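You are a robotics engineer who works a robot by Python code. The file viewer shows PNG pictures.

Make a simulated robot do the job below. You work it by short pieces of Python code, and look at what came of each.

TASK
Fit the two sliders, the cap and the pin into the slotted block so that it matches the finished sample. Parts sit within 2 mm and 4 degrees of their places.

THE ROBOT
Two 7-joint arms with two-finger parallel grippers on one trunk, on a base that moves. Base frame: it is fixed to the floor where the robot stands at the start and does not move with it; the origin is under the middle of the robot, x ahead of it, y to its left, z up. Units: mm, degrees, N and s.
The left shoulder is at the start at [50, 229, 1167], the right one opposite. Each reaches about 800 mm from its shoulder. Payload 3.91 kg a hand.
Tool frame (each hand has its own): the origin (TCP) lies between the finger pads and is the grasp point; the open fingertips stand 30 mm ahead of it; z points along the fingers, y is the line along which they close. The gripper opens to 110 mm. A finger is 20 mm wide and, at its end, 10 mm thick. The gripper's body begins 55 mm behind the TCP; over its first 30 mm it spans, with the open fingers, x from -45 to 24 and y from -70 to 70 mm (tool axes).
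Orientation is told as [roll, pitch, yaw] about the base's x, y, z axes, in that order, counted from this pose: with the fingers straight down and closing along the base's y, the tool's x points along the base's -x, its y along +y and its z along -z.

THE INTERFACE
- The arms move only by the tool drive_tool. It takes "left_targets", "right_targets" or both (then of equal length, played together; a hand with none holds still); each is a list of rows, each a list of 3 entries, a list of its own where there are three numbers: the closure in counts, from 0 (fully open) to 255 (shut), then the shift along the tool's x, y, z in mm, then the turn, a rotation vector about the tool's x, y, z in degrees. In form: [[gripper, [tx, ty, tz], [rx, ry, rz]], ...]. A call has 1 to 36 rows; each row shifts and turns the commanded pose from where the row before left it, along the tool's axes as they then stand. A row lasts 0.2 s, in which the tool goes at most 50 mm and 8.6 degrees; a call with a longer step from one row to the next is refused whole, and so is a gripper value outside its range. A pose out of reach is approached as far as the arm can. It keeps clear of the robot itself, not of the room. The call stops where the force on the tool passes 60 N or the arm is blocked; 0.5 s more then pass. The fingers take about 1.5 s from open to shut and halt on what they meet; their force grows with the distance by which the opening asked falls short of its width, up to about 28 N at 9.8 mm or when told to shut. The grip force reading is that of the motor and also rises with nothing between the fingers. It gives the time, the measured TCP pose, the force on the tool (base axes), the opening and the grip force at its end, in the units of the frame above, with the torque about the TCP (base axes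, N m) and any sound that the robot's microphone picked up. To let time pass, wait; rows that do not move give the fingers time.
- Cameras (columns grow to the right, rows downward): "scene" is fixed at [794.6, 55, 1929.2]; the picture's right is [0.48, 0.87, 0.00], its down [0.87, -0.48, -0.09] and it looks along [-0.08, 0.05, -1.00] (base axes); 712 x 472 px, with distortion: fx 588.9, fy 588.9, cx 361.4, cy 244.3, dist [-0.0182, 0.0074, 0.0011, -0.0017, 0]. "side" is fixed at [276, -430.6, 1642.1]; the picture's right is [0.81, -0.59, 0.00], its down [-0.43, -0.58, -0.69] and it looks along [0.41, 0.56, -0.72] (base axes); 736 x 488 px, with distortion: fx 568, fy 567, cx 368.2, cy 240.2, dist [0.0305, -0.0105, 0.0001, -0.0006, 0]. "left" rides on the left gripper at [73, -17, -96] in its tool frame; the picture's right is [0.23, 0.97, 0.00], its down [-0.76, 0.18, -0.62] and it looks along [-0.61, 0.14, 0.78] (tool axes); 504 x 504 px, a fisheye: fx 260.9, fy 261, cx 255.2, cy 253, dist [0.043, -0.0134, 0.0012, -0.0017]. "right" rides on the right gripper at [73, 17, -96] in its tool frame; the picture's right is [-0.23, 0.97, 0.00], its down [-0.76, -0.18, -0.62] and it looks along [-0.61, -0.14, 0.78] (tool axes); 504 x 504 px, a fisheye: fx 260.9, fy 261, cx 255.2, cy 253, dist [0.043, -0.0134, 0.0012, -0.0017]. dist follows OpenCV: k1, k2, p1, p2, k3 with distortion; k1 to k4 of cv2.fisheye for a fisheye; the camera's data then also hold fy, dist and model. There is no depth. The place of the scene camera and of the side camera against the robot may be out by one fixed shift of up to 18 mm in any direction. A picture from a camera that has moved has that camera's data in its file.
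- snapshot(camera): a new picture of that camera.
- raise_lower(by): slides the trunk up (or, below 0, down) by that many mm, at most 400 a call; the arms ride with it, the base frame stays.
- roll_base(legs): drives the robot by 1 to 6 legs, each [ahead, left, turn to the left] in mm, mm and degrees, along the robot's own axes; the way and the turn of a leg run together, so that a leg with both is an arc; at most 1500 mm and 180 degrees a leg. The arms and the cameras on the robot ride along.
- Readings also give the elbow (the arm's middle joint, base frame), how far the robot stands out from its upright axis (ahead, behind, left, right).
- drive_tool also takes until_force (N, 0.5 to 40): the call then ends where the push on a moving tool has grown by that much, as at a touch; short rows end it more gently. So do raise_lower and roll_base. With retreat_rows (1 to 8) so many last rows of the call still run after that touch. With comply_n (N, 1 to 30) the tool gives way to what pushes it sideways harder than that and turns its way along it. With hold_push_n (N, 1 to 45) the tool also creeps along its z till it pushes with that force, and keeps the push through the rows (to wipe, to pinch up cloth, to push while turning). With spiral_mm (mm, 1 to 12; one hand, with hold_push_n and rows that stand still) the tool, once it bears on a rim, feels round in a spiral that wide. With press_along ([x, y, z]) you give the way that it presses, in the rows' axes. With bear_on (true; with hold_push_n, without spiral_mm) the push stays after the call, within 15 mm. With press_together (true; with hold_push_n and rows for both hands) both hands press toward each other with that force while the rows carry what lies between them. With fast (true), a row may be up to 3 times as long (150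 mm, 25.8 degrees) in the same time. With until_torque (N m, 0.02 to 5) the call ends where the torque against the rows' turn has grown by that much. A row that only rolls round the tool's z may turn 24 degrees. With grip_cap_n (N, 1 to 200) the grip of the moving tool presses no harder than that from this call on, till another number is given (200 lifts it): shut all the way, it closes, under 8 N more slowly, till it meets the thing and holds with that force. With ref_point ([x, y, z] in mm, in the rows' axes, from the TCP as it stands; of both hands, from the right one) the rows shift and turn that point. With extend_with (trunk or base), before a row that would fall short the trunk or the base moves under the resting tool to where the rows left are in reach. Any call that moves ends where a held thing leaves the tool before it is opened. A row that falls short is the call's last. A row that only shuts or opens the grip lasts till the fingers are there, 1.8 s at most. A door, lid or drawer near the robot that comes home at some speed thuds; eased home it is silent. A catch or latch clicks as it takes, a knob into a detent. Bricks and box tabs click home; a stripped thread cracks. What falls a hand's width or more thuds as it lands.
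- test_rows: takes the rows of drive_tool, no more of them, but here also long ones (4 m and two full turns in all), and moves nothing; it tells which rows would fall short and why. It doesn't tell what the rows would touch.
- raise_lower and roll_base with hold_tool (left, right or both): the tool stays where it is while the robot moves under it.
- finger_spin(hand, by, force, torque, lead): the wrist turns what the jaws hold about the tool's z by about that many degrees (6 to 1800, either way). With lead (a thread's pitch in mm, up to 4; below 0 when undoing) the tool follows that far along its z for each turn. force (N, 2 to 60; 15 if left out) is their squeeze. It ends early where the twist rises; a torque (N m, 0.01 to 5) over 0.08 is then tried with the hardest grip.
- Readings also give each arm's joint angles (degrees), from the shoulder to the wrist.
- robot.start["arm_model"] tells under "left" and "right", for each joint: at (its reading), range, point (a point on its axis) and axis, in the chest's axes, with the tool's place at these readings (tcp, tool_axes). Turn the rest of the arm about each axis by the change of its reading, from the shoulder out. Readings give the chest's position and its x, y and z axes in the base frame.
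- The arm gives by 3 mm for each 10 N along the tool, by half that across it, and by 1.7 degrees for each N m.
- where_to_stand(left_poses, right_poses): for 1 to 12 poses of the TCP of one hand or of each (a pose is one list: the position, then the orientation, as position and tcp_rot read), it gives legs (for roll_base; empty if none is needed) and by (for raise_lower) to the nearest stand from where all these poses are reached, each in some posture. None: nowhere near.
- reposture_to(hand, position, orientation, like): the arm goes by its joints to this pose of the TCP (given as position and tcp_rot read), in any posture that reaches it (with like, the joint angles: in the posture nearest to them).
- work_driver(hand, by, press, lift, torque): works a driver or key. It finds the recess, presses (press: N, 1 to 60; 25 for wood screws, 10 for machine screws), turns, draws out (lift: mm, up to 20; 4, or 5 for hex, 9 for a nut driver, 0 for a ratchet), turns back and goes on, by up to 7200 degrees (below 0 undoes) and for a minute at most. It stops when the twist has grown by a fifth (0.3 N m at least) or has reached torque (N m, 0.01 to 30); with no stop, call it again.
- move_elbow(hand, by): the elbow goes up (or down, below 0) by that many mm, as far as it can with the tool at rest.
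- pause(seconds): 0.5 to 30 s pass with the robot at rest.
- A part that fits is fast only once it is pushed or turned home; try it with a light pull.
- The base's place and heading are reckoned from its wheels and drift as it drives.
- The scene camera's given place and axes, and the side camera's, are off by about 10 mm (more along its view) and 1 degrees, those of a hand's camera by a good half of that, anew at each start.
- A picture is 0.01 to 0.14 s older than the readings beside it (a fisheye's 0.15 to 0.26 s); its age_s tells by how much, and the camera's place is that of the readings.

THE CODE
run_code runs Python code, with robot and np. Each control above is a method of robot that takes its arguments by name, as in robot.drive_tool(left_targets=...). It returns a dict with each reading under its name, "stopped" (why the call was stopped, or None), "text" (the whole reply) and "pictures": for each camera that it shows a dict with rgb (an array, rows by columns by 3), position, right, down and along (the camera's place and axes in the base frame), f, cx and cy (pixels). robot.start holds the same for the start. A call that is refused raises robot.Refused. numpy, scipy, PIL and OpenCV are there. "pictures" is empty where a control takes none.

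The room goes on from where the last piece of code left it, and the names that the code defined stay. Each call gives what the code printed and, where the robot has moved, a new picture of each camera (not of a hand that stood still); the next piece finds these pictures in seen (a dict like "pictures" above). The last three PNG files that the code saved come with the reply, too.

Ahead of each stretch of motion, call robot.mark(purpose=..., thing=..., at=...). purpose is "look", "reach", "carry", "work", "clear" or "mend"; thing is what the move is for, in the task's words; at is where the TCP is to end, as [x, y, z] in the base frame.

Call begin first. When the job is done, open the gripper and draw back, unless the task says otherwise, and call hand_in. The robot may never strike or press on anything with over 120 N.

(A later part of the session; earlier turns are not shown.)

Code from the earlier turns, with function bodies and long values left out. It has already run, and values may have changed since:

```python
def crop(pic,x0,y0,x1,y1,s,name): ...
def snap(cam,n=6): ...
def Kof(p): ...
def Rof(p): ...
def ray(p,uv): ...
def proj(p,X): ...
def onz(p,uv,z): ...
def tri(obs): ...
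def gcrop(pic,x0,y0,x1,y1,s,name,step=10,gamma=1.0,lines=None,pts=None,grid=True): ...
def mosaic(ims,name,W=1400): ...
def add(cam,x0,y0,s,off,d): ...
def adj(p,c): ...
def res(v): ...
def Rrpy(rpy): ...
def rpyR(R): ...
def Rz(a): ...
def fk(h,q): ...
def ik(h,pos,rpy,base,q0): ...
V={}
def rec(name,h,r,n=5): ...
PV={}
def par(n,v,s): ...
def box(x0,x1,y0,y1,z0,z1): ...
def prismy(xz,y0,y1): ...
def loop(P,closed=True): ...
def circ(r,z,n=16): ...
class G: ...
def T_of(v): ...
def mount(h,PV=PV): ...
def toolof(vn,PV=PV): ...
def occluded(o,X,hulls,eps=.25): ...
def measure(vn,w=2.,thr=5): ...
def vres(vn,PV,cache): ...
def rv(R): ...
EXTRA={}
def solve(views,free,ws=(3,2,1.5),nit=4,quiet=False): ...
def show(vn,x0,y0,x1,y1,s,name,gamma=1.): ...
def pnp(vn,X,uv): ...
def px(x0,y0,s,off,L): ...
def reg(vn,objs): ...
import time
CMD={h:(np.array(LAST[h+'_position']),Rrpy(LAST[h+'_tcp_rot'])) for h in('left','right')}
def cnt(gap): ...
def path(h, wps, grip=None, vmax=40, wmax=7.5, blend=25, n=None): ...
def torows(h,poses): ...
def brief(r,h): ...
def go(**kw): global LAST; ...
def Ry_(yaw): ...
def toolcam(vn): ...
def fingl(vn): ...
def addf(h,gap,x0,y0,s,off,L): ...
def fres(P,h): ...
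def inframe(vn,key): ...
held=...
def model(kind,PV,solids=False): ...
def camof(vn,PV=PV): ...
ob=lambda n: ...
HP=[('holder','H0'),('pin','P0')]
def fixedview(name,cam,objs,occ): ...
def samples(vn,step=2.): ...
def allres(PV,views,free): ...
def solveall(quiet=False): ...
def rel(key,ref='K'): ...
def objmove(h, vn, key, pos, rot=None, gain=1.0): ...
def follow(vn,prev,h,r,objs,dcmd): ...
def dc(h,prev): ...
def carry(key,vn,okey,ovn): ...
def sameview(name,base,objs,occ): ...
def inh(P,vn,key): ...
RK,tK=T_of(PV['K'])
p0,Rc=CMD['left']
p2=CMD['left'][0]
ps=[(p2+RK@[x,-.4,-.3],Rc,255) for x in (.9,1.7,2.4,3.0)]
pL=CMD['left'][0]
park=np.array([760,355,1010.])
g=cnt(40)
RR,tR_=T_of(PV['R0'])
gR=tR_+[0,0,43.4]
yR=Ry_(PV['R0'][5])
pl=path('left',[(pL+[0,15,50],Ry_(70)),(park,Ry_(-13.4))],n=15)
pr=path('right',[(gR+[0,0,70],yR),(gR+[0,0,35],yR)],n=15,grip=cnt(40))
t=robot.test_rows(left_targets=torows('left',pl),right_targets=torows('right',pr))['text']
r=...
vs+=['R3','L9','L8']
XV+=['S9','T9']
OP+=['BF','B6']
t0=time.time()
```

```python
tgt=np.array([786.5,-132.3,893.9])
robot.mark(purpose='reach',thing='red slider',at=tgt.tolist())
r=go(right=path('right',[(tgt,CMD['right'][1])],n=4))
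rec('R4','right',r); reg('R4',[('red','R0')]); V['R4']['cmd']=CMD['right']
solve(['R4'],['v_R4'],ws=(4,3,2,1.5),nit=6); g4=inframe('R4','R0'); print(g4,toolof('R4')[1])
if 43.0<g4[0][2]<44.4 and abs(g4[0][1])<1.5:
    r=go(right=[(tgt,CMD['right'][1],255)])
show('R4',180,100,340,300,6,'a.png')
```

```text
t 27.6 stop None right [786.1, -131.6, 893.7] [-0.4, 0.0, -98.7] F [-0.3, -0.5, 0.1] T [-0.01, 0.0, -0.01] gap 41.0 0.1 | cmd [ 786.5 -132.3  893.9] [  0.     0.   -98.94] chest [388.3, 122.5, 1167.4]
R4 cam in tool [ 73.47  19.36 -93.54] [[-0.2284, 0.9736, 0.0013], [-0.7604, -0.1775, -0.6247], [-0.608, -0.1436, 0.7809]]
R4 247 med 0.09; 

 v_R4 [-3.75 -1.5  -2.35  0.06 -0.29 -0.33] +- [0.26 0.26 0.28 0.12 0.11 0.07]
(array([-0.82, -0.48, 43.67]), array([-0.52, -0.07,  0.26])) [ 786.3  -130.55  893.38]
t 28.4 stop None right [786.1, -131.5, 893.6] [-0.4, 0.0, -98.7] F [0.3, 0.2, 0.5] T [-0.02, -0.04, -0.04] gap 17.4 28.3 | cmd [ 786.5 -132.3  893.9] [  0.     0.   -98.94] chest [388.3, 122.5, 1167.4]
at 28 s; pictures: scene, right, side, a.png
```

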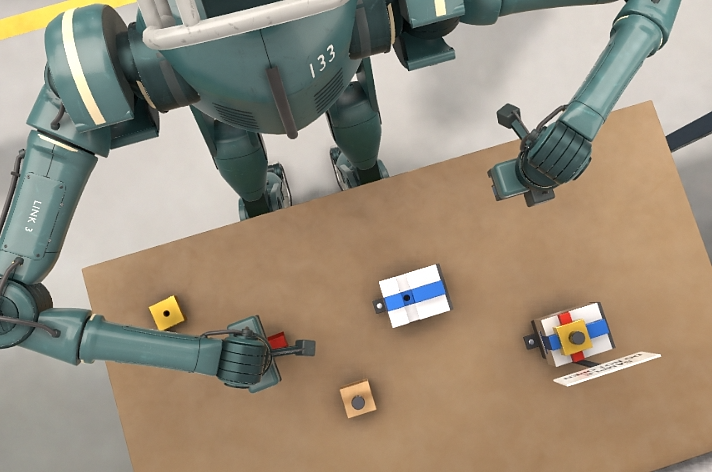

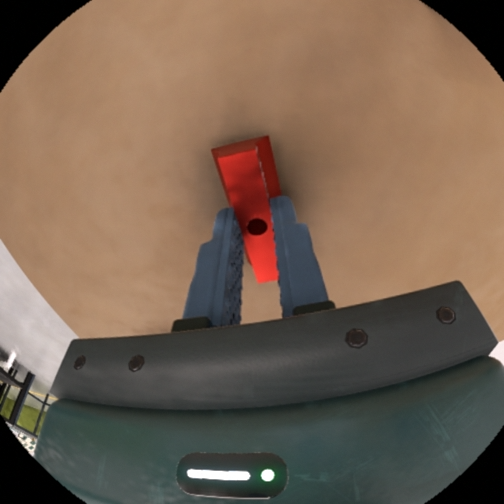

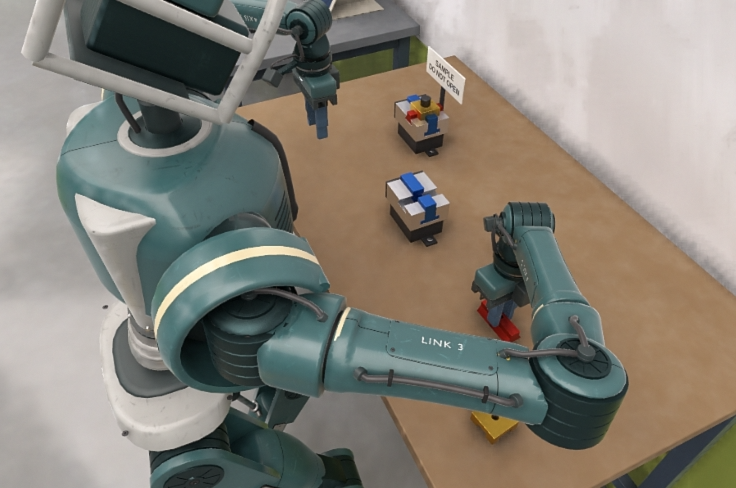

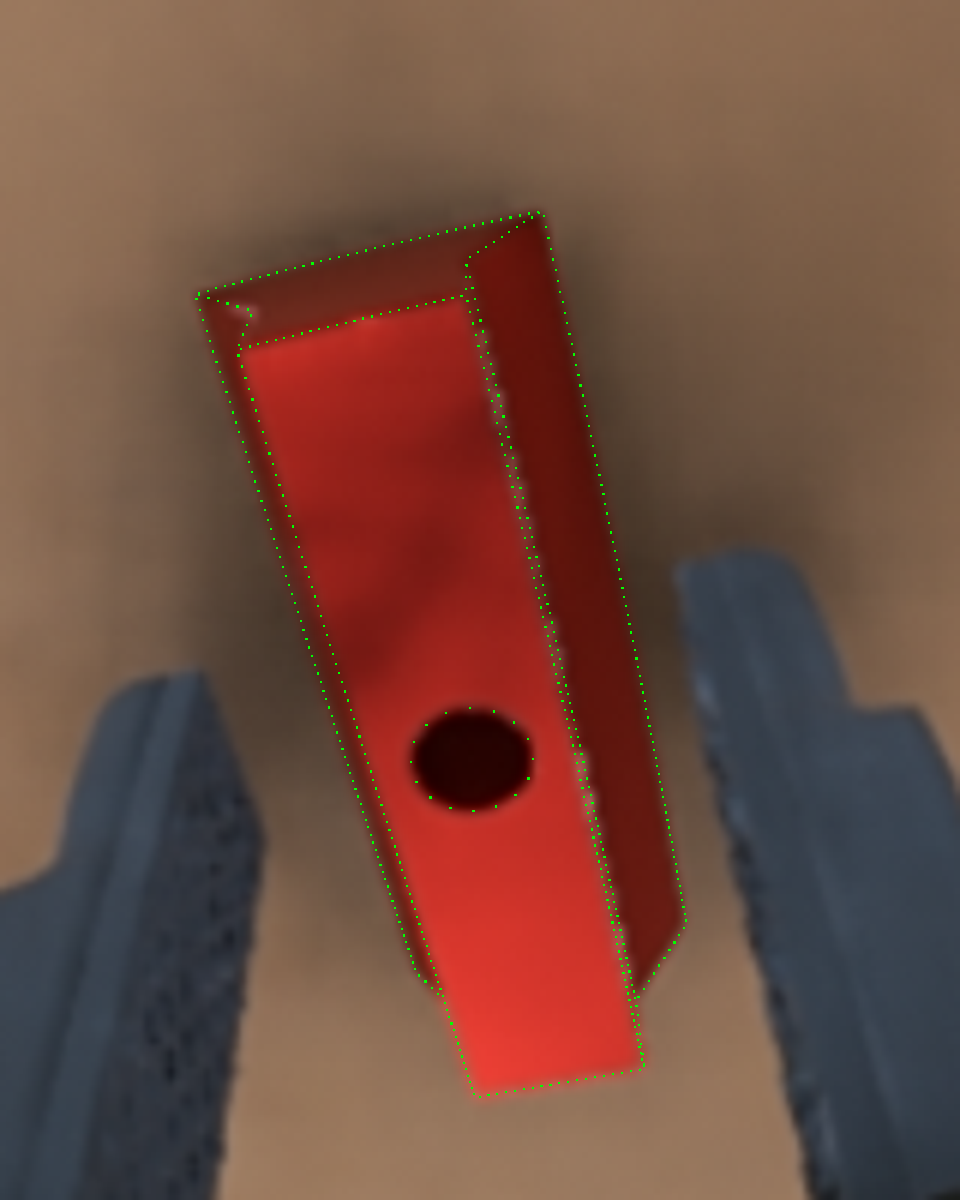

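```python
RR,tR_=T_of(PV['R0']); t2=tgt+RR@[-24.8,.3,0]; Rr=CMD['right'][1]; g=cnt(30)
robot.mark(purpose='mend',thing='red slider',at=t2.tolist())
r=go(right=[(tgt,Rr,g),(tgt+(t2-tgt)*.35,Rr,g),(tgt+(t2-tgt)*.8,Rr,g),(t2,Rr,g),(t2,Rr,g),(t2,Rr,255)])
par('R1',PV['R0'],[.5,.5,.1,.3,.1,1])
follow('R5','R4','right',r,[('red','R1')]+HP,dc('right','R4'))
solve(['R5'],['v_R5','R1'],ws=(4,3,2,1.5),nit=6); print(inframe('R5','R1'),toolof('R5')[1])
show('R5',180,130,340,330,6,'a.png')
```

```text
t 30.3 stop None right [791.3, -106.8, 893.1] [-0.4, -0.1, -98.7] F [0.9, 0.3, 0.7] T [0.02, 0.0, 0.02] gap 17.0 27.8 | cmd [ 790.63 -107.85  893.9 ] [  0.     0.   -98.94] chest [388.3, 122.5, 1167.4]
R5 cam in tool [ 73.82  15.44 -94.44] [[-0.2274, 0.9738, 0.0], [-0.7615, -0.1778, -0.6233], [-0.607, -0.1418, 0.782]]
R5 132 med 0.1; 

 v_R5 [-1.08 -2.51 -3.03  0.08 -0.26 -0.37] +- [0.51 0.33 0.35 0.12 0.13 0.11]
 R1 [ 786.4  -131.14  849.7     0.09   -0.01  -98.45] +- [0.39 0.3  0.1  0.24 0.1  0.19]
(array([-25.78,   0.36,  43.18]), array([-0.55, -0.05, -0.18])) [ 790.48 -105.68  892.88]
at 30 s; pictures: scene, right, side, a.png
```

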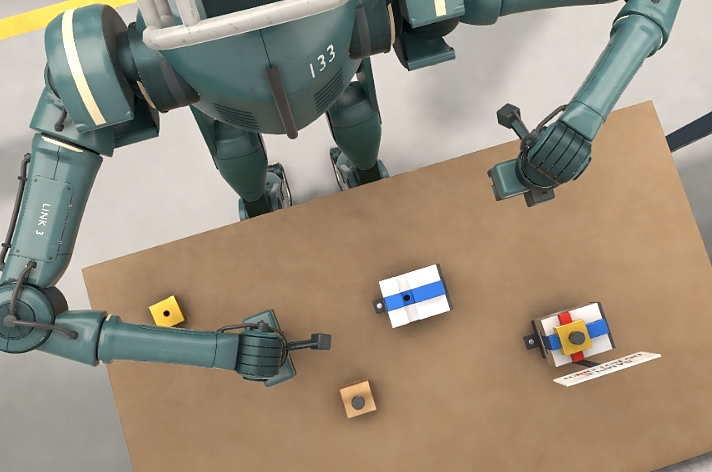

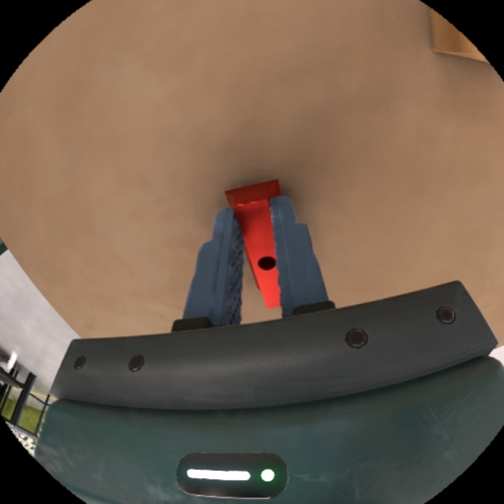

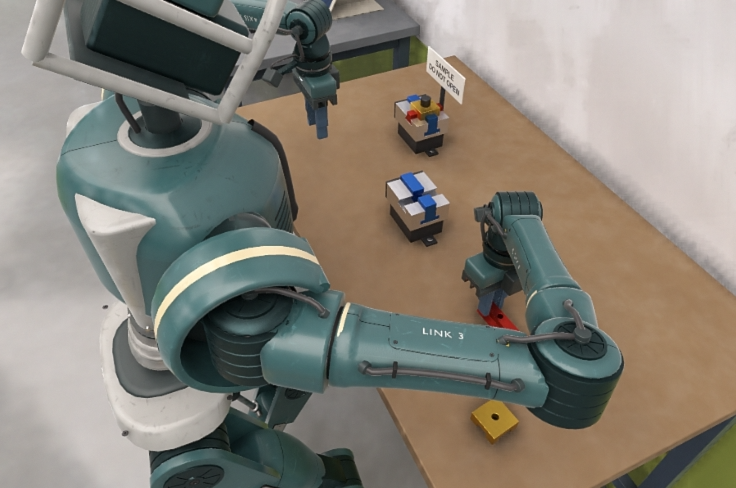

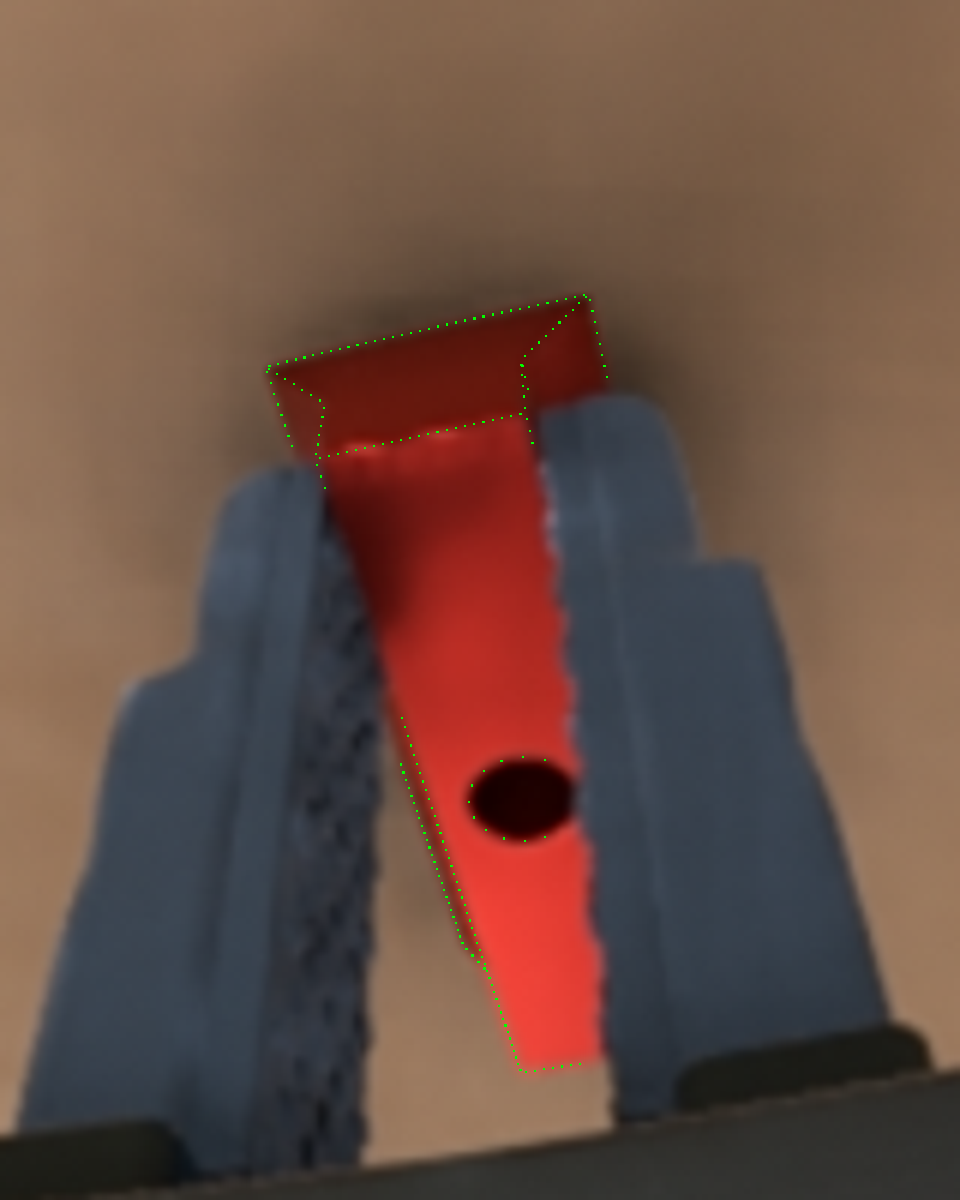

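```python
RK,tK=T_of(PV['K']); gr=inframe('R5','R1')[0]
zin=-PV['kdd'][0]+.4+gr[2]
preR=tK+RK@[0,90-gr[0],zin]; Rin=Ry_(PV['K'][5]-90-.1); p0=CMD['right'][0]
pr=path('right',[(p0+[0,0,25],CMD['right'][1]),(tK+RK@[-95,120,zin],Ry_(-30)),(preR,Rin)],vmax=36,wmax=7)
t=robot.test_rows(right_targets=torows('right',pr))['text']; print(len(pr),t)
if 'every row' in t:
    robot.mark(purpose='carry',thing='red slider',at=preR.tolist())
    r=go(right=pr)
    KB=[('block','K'),('blue','BF')]
    rec('R6','right',r); reg('R6',KB+[('red','R2')]+HP); V['R6']['cmd']=CMD['right']; held('R2','R6',gr)
    sameview('L9b','L9',KB+[('red','R2')],['R6']); fixedview('S10','side',KB+[('red','R2')],['R6'])
    mosaic([show('R6',180,160,340,340,5,None),show('L9b',0,130,130,310,6,None),show('S10',330,160,460,270,6,None)],'a.png',W=1600)
```

```text
16 every row is in reach
t 33.9 stop None right [720.0, 153.5, 959.3] [-0.2, 0.3, -12.9] F [-0.4, -0.5, -1.0] T [-0.03, 0.01, 0.01] gap 17.2 27.2 | cmd [719.74 150.95 960.69] [  0.     0.   -12.73] chest [388.4, 122.8, 1167.0]
R6 cam in tool [ 72.32  17.18 -95.18] [[-0.2274, 0.9738, -0.0001], [-0.7605, -0.1777, -0.6245], [-0.6081, -0.142, 0.781]]
at 34 s; pictures: scene, right, side, a.png
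```

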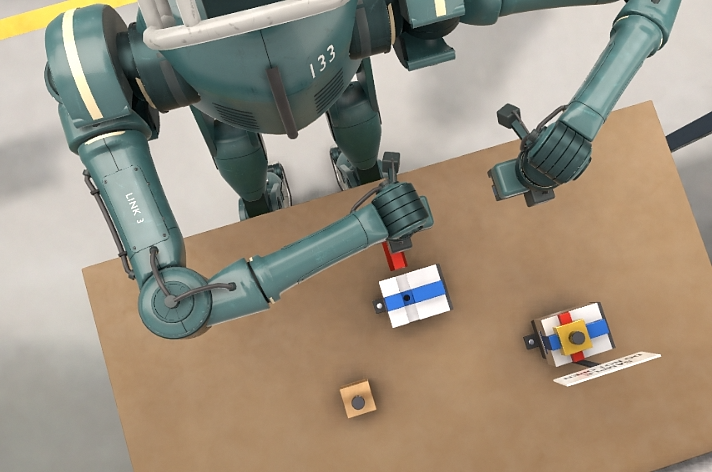

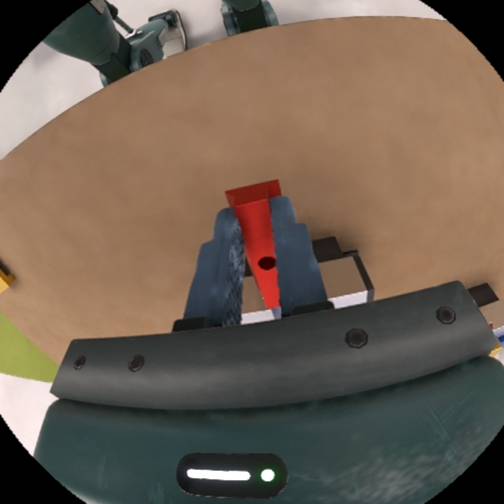

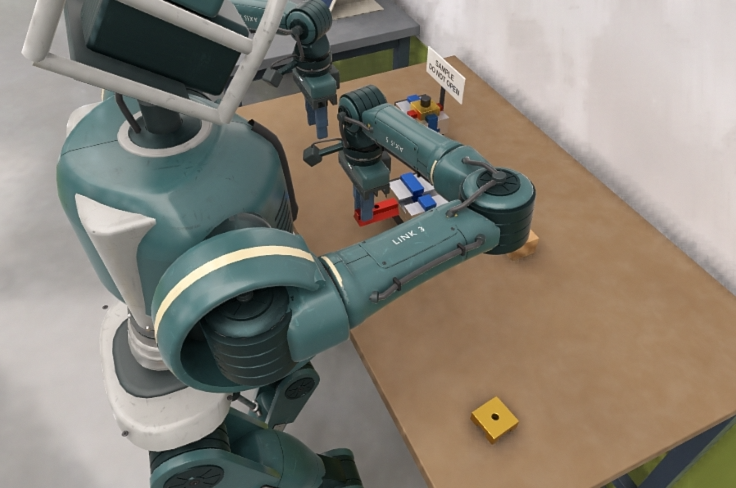

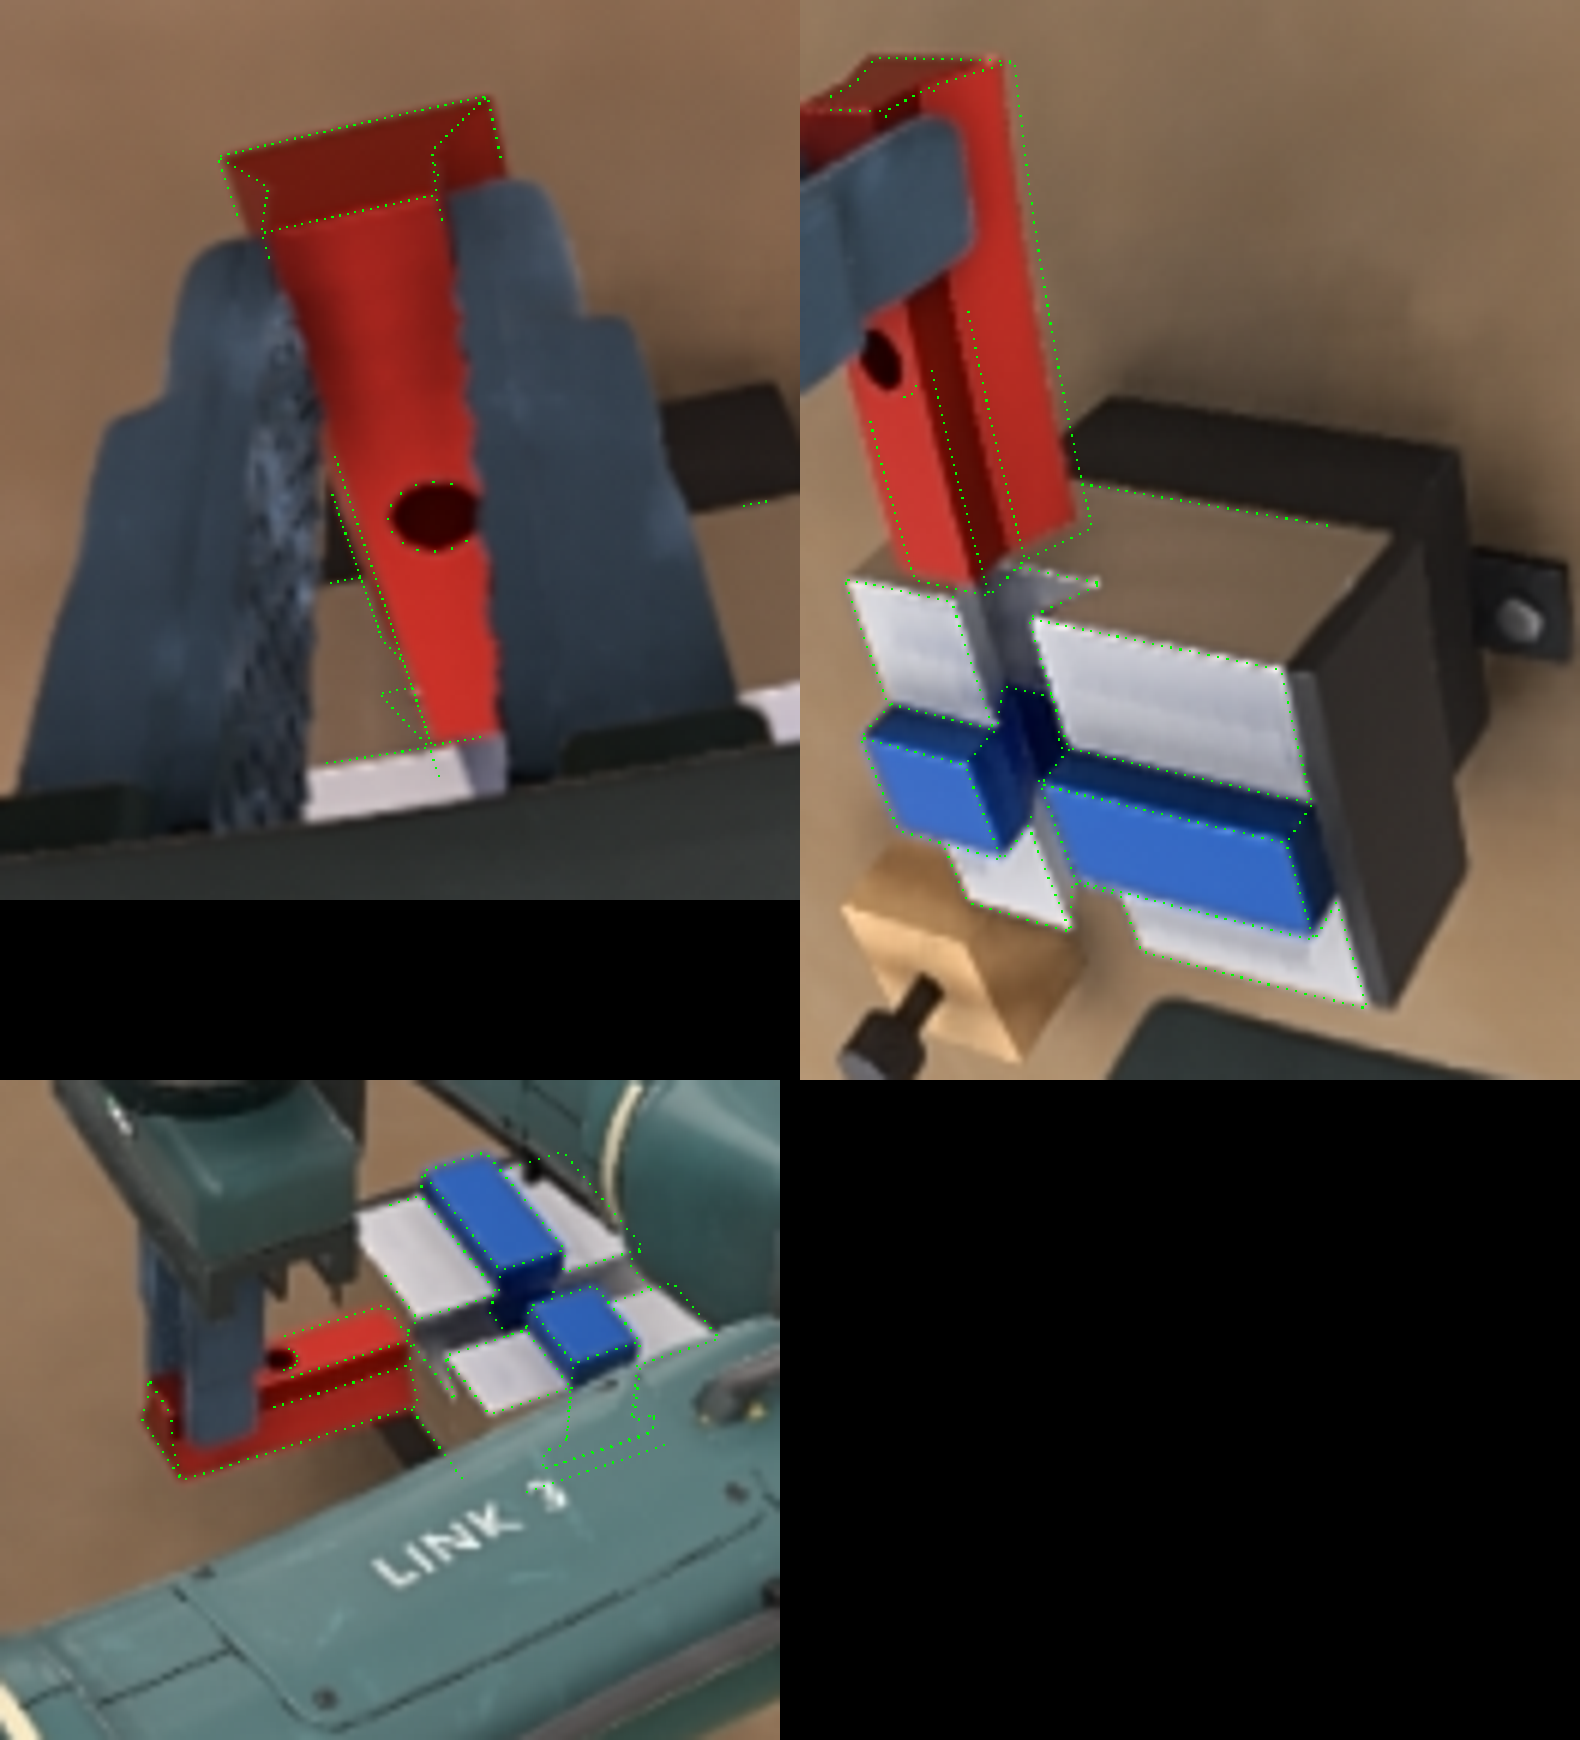

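```python
sh=RK@[-4,.5,0]; PV['v_R6'][:3]+=sh; PV['R2'][:3]+=sh; V['R6']['objs']=KB+[('red','R2'),('cap','C0')]
def leftview(name,objs,occ):
    sameview(name,'L9',objs,occ); del V[name]['same']; par('v_'+name,PV['v_L9'],[.5,.5,.5,.05,.05,.05])
leftview('L9b',KB+[('red','R2')]+HP,['R6'])
fixedview('T10','scene',KB+[('red','R2')],['R6']); V['T10']['mask']=[(300,150,450,254)]
V['S10']['mask']=[(402,217,460,270),(420,205,460,270),(416,160,460,186),(435,160,460,270)]
solve(['R6','L9b','S10','T10'],['v_R6','R2','v_L9b'],ws=(3,2,1.5),nit=8)
def ends(key):
    Q,u=T_of(PV[key]); RK,tK=T_of(PV['K']); return [(RK.T@(Q@np.array(x)+u-tK)) for x in([40,0,0],[40,0,12],[-40,0,0])]
print(rel('R2'),inframe('R6','R2'),toolof('R6')[1],ends('R2'))
mosaic([show('R6',180,160,380,340,4,None),show('L9b',0,130,130,310,6,None),show('T10',365,235,460,335,7,None)],'a.png',W=1600)
```

```text
R6 108 med 0.18; L9b 375 med 0.11; S10 106 med 0.06; T10 126 med 0.12; 

 v_R6 [ 0.67 -3.64 -2.29  0.43  0.17 -0.6 ] +- [0.43 0.34 0.46 0.08 0.12 0.12]
 R2 [743.18 146.33 918.46   0.68   0.09 -12.83] +- [0.26 0.21 0.16 0.4  0.24 0.23]
 v_L9b [-0.95 -0.62 -4.5   0.49  0.28  0.57] +- [0.25 0.29 0.29 0.04 0.04 0.04]
(array([  0.62,  91.9 , -10.96]), array([  0.68,   0.09, -90.19])) (array([-25.05,   0.32,  41.97]), array([-0.82,  0.29, -0.23])) [718.78 151.7  960.47] [array([  0.48,  51.9 , -11.02]), array([ 0.34, 51.88,  0.98]), array([  0.75, 131.9 , -10.89])]
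at 34 s; pictures: a.png
```

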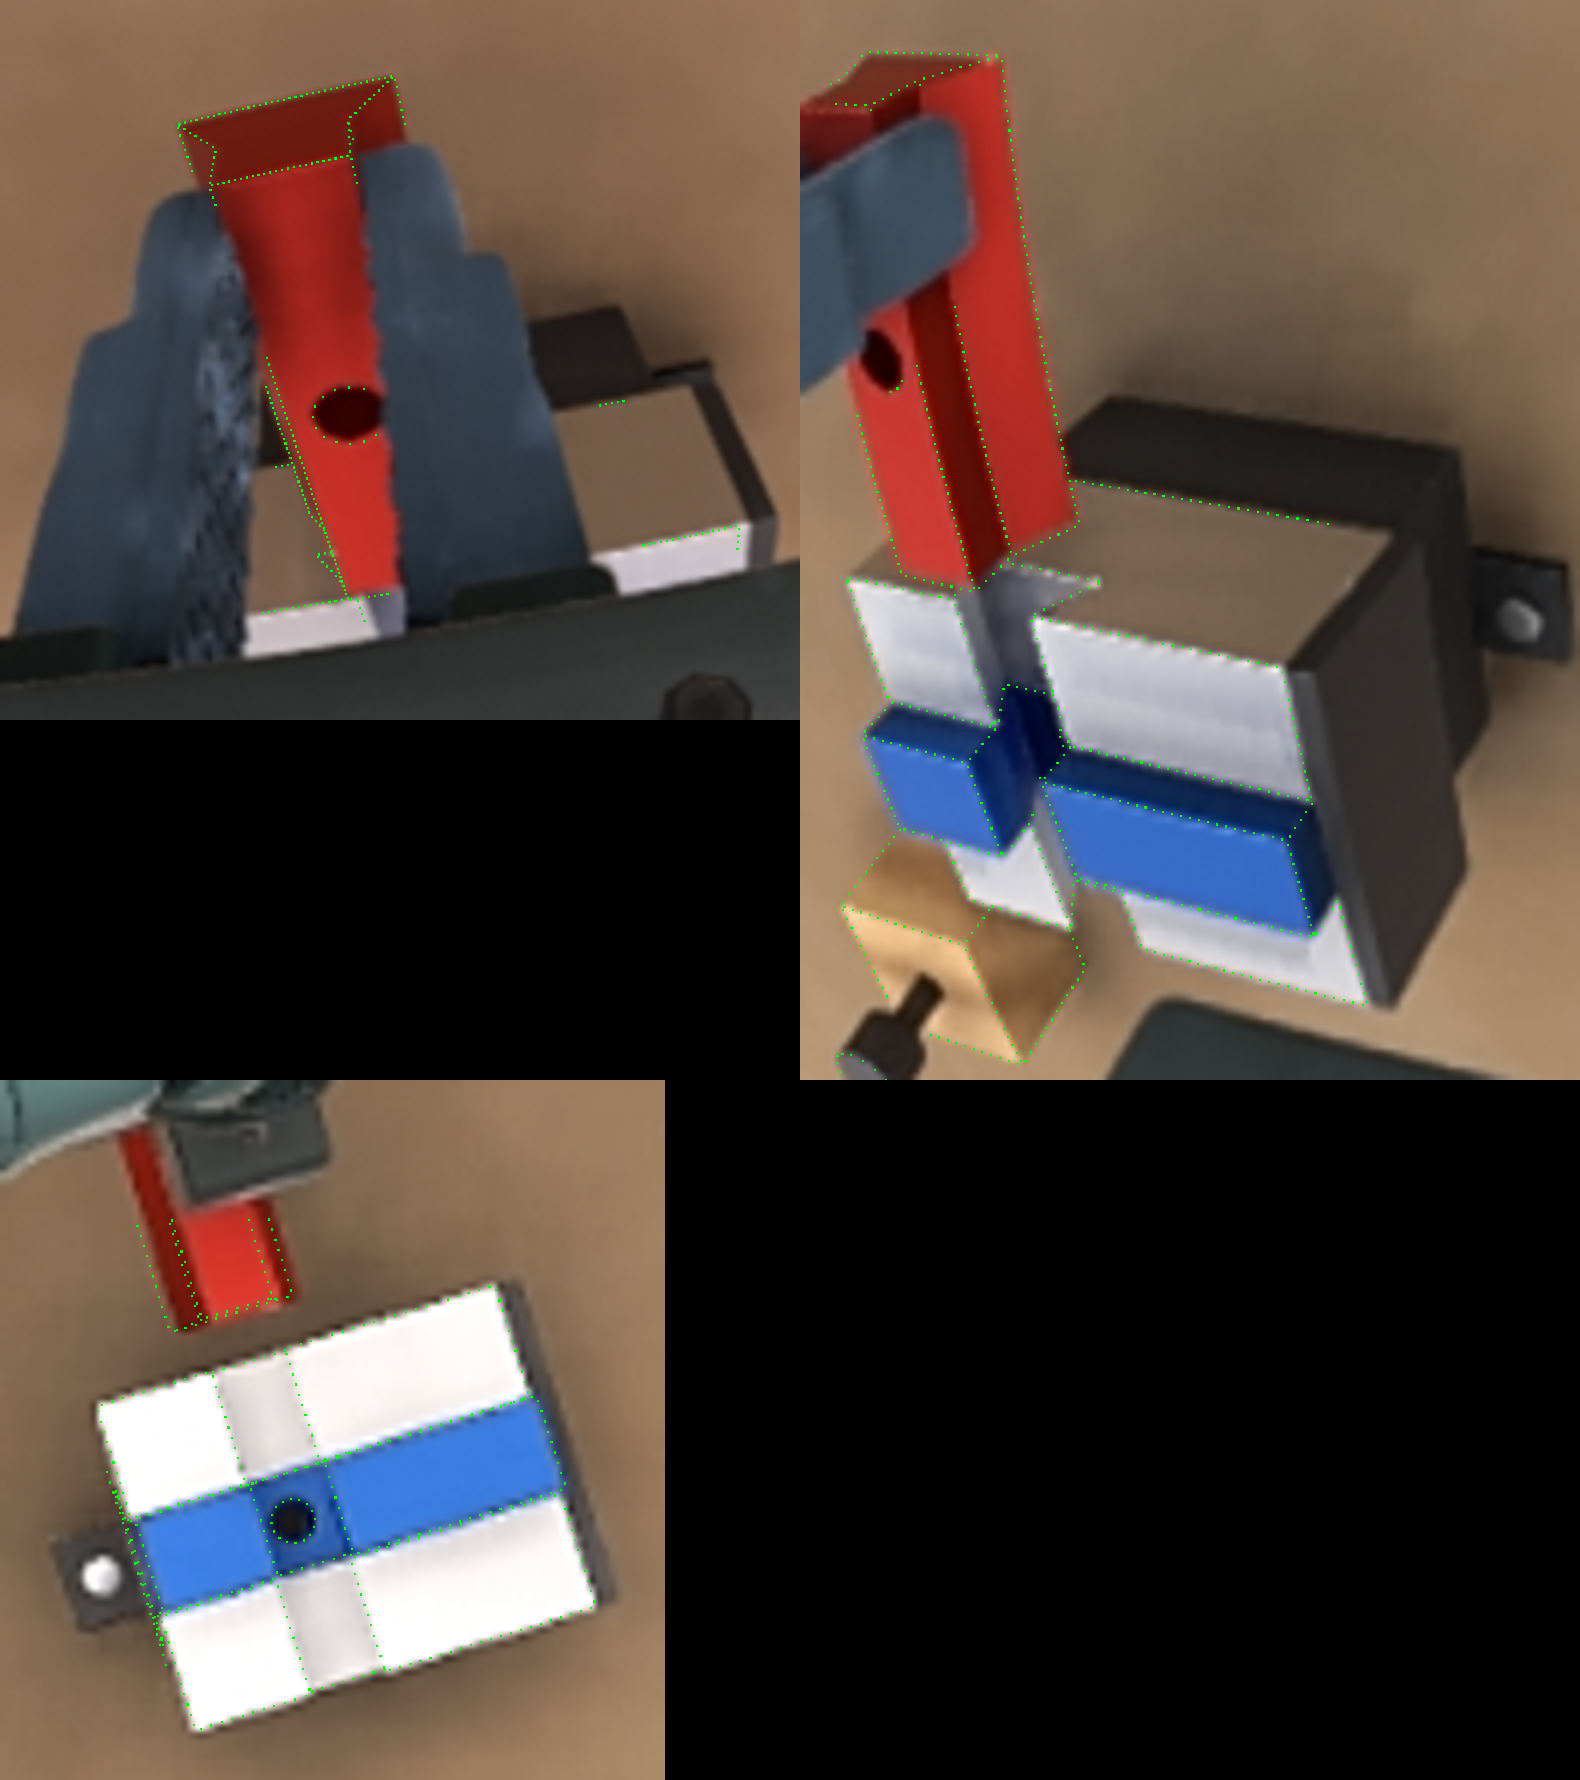

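```python
print(V['R6']['age_s'],V['T10']['age_s'])
r=robot.pause(seconds=.5); brief(r,'right')
rec('R6','right',r); reg('R6',KB+[('red','R2'),('cap','C0')]); V['R6']['cmd']=CMD['right']; held('R2','R6',gr)
leftview('L9b',KB+[('red','R2')]+HP,['R6'])
fixedview('T10','scene',KB+[('red','R2')],['R6']); V['T10']['mask']=[(300,150,450,254)]
fixedview('S10','side',KB+[('red','R2')],['R6']); SM=[(402,217,460,270),(420,205,460,270),(416,160,460,186),(435,160,460,270)]; V['S10']['mask']=SM
solve(['R6','L9b','S10','T10'],['v_R6','R2','v_L9b'],ws=(3,2,1.5),nit=8)
print(rel('R2'),inframe('R6','R2'),toolof('R6')[1],ends('R2'))
mosaic([show('R6',180,160,380,340,4,None),show('L9b',0,130,130,310,6,None),show('T10',365,235,460,335,7,None)],'a.png',W=1600)
```

```text
0.183 0.055
t 34.4 stop None right [719.5, 152.2, 959.8] [-0.1, 0.3, -13.0] F [0.1, 0.7, -1.8] T [0.03, 0.0, -0.01] gap 17.2 28.4 | cmd [719.74 150.95 960.69] [  0.     0.   -12.73] chest [388.3, 122.5, 1167.0]
R6 cam in tool [ 71.73  17.67 -94.16] [[-0.2277, 0.9737, -0.0009], [-0.7605, -0.1784, -0.6243], [-0.608, -0.1415, 0.7812]]
R6 128 med 0.09; L9b 382 med 0.09; S10 106 med 0.07; T10 127 med 0.09; 

 v_R6 [ 1.45 -0.84 -2.82  0.3   0.16 -0.43] +- [0.35 0.3  0.36 0.09 0.11 0.09]
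 R2 [744.7  147.86 916.09   0.47   0.36 -13.01] +- [0.18 0.14 0.15 0.3  0.21 0.15]
 v_L9b [-0.88 -0.85 -4.47  0.48  0.29  0.58] +- [0.24 0.27 0.28 0.04 0.04 0.04]
(array([  2.45,  90.75, -13.33]), array([  0.47,   0.36, -90.37])) (array([-25.77,   0.34,  43.22]), array([-0.59, -0.01,  0.01])) [719.85 153.58 959.47] [array([  2.19,  50.75, -13.57]), array([ 2.09, 50.68, -1.58]), array([  2.71, 130.75, -13.08])]
at 34 s; pictures: scene, side, a.png
```

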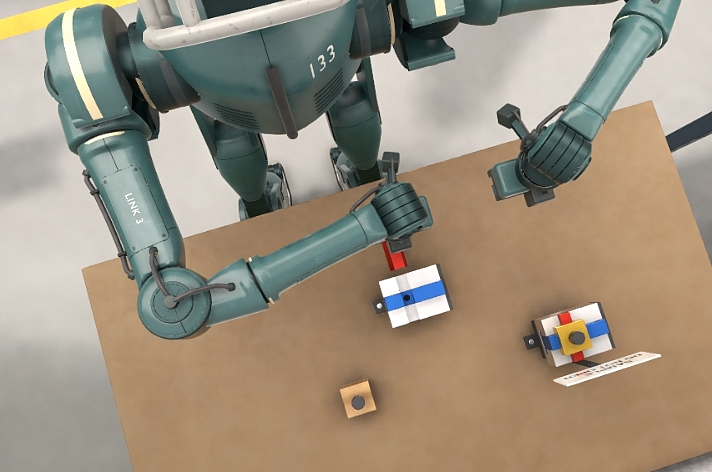

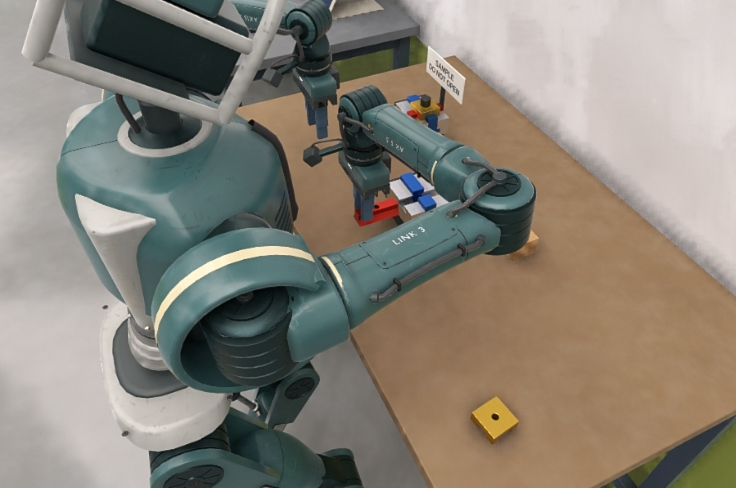

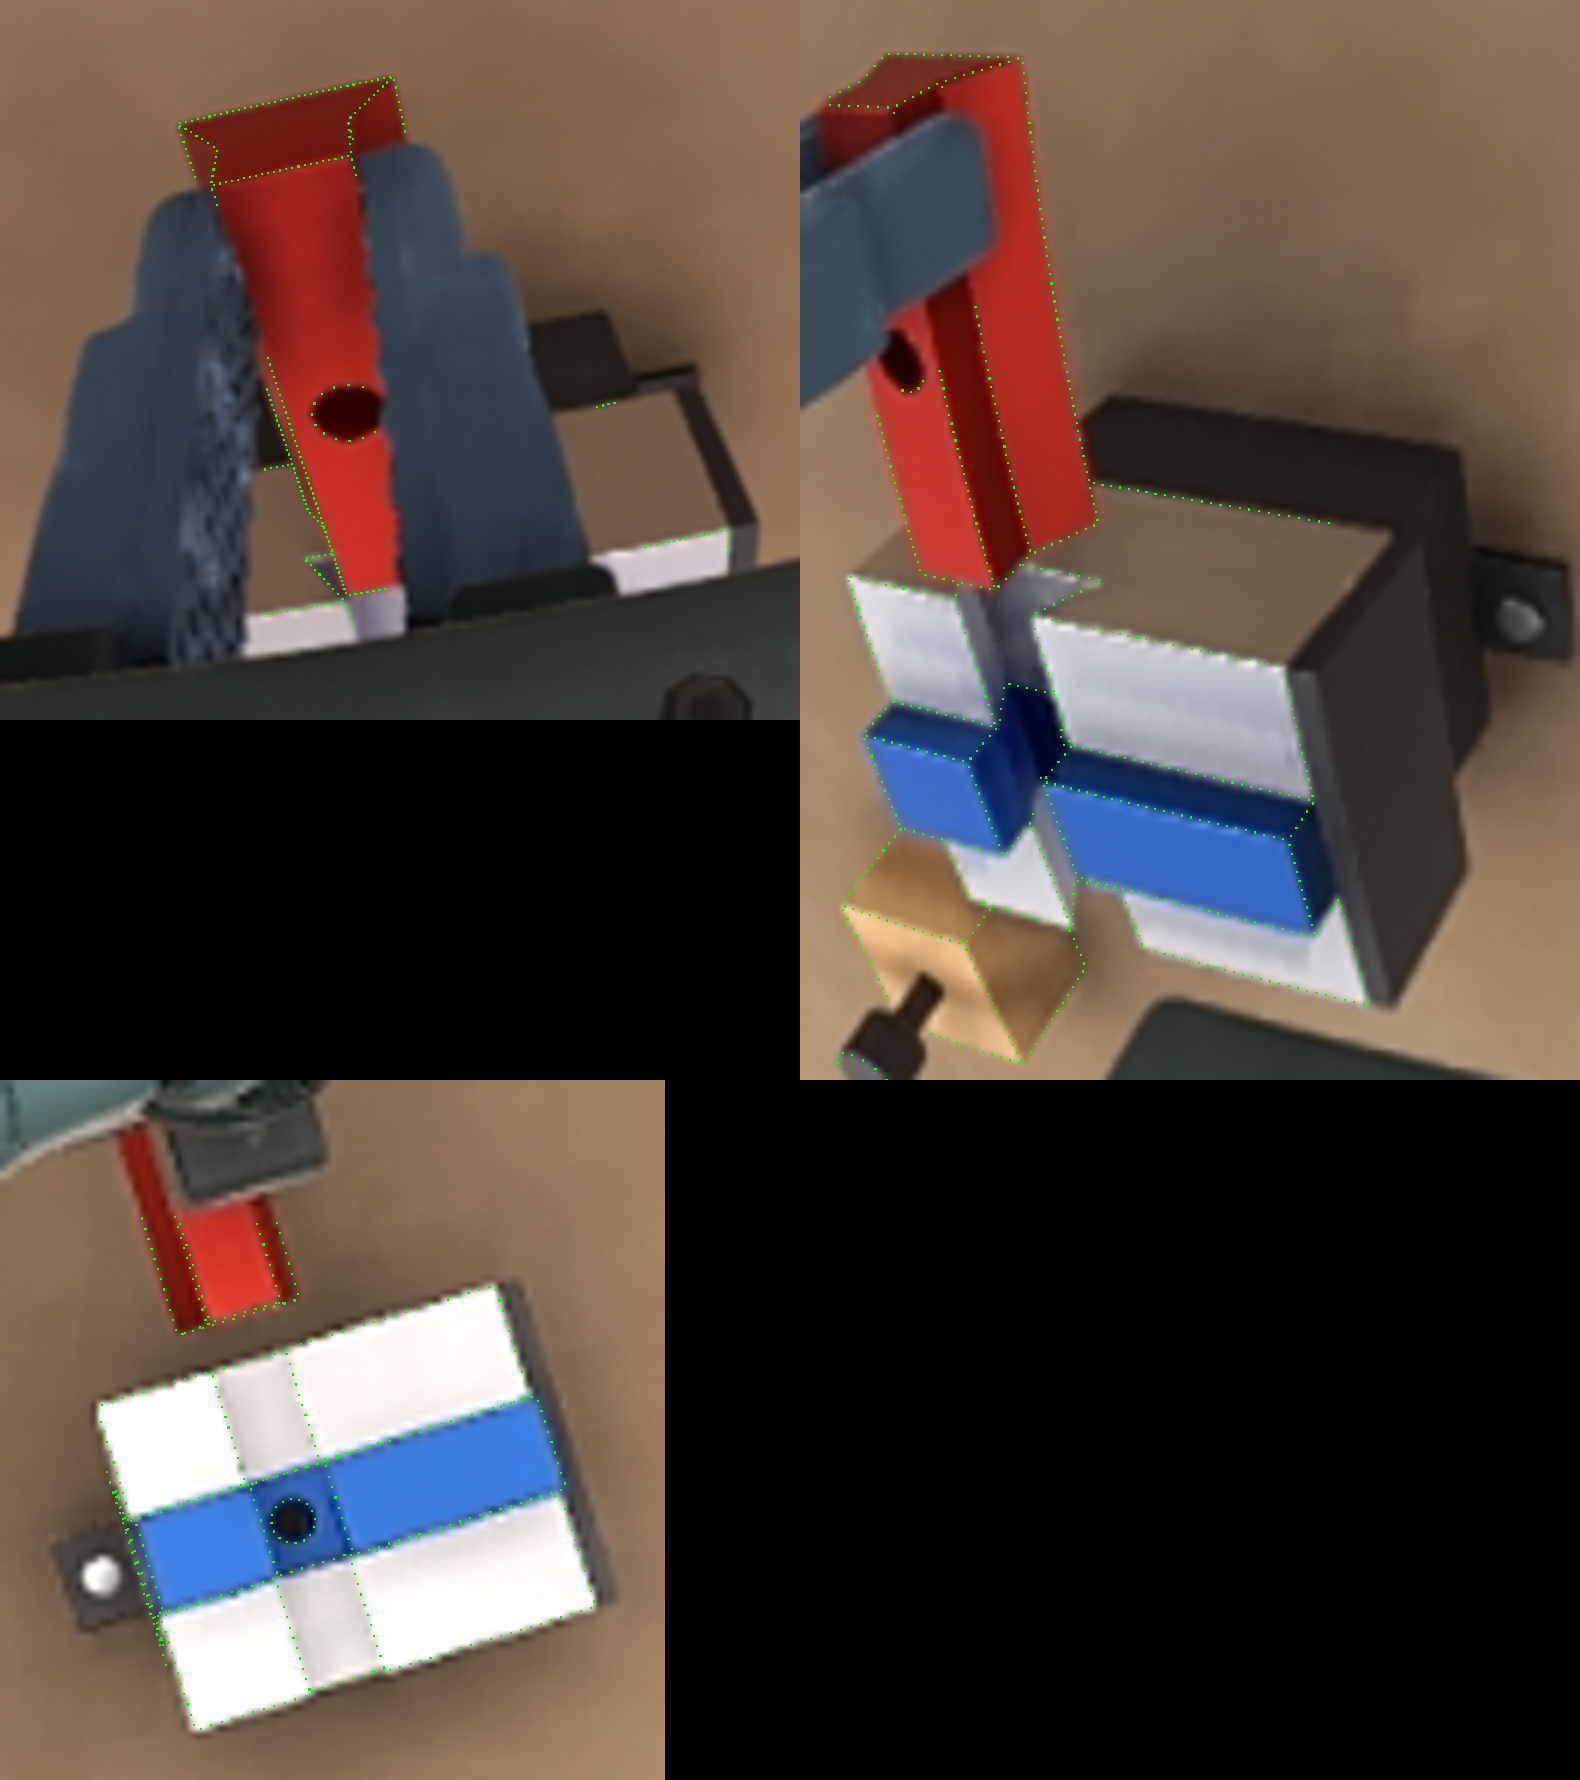

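```python
tp,tR=objmove('right','R6','R2',[0.2,83,-11.95],[0,0,-90],.8)
robot.mark(purpose='work',thing='red slider',at=(tp+RK@[0,-83,0]).tolist())
ps=path('right',[(tp,tR)],n=3); ps+=[ps[-1]]*2
r=go(right=ps)
def redlook(vn,prev,key,pkey,r,extra=None):
    follow(vn,prev,'right',r,KB+[('red',key)],dc('right',prev) if extra is None else extra); carry(key,vn,pkey,prev)
    leftview('Lx',KB+[('red',key)]+HP,[vn])
    fixedview('Tx','scene',KB+[('red',key)],[vn]); uv=proj(camof('scene'),[toolof(vn)[1]+toolof(vn)[0]@[-45,0,-60]])[0]; V['Tx']['mask']=[(300,150,480,uv[1]+7)]
    fixedview('Sx','side',[('red',key)],[vn]); V['Sx']['objs']=KB+[('red',key)]; V['Sx']['mask']=SM
    solve([vn,'Lx','Sx','Tx'],['v_'+vn,key,'v_Lx'],ws=(3,2,1.5),nit=8)
    print(rel(key),inframe(vn,key),toolof(vn)[1],ends(key))
    mosaic([show(vn,180,160,380,340,4,None),show('Lx',0,130,130,310,6,None),show('Tx',365,235,460,335,6,None),show('Sx',340,160,460,260,6,None)],'a.png',W=1600)
redlook('R7','R6','R3','R2',r)
```

```text
t 35.5 stop None right [725.8, 149.6, 962.3] [-0.2, -0.2, -12.5] F [1.0, -0.5, -1.0] T [-0.02, 0.02, 0.01] gap 17.2 28.2 | cmd [726.64 147.26 961.94] [ -0.38  -0.28 -12.43] chest [388.3, 122.6, 1167.0]
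R7 cam in tool [ 71.22  16.08 -93.71] [[-0.2291, 0.9734, -0.0001], [-0.7604, -0.179, -0.6243], [-0.6077, -0.143, 0.7812]]
R7 126 med 0.13; Lx 365 med 0.11; Sx 95 med 0.09; Tx 115 med 0.1; 

 v_R7 [ 1.63 -0.05 -3.67  0.34  0.17 -0.48] +- [0.36 0.4  0.38 0.12 0.12 0.11]
 R3 [751.47 144.34 917.62   0.22  -0.08 -12.53] +- [0.19 0.17 0.16 0.33 0.23 0.18]
 v_Lx [-0.92 -0.84 -4.42  0.48  0.3   0.59] +- [0.25 0.28 0.29 0.04 0.04 0.04]
(array([  0.49,  83.37, -11.79]), array([  0.22,  -0.08, -89.9 ])) (array([-25.71,   0.18,  43.04]), array([-0.44, -0.04, -0.1 ])) [726.32 149.95 960.63] [array([  0.56,  43.37, -11.74]), array([ 0.52, 43.39,  0.26]), array([  0.42, 123.37, -11.85])]
at 36 s; pictures: scene, right, side, a.png
```

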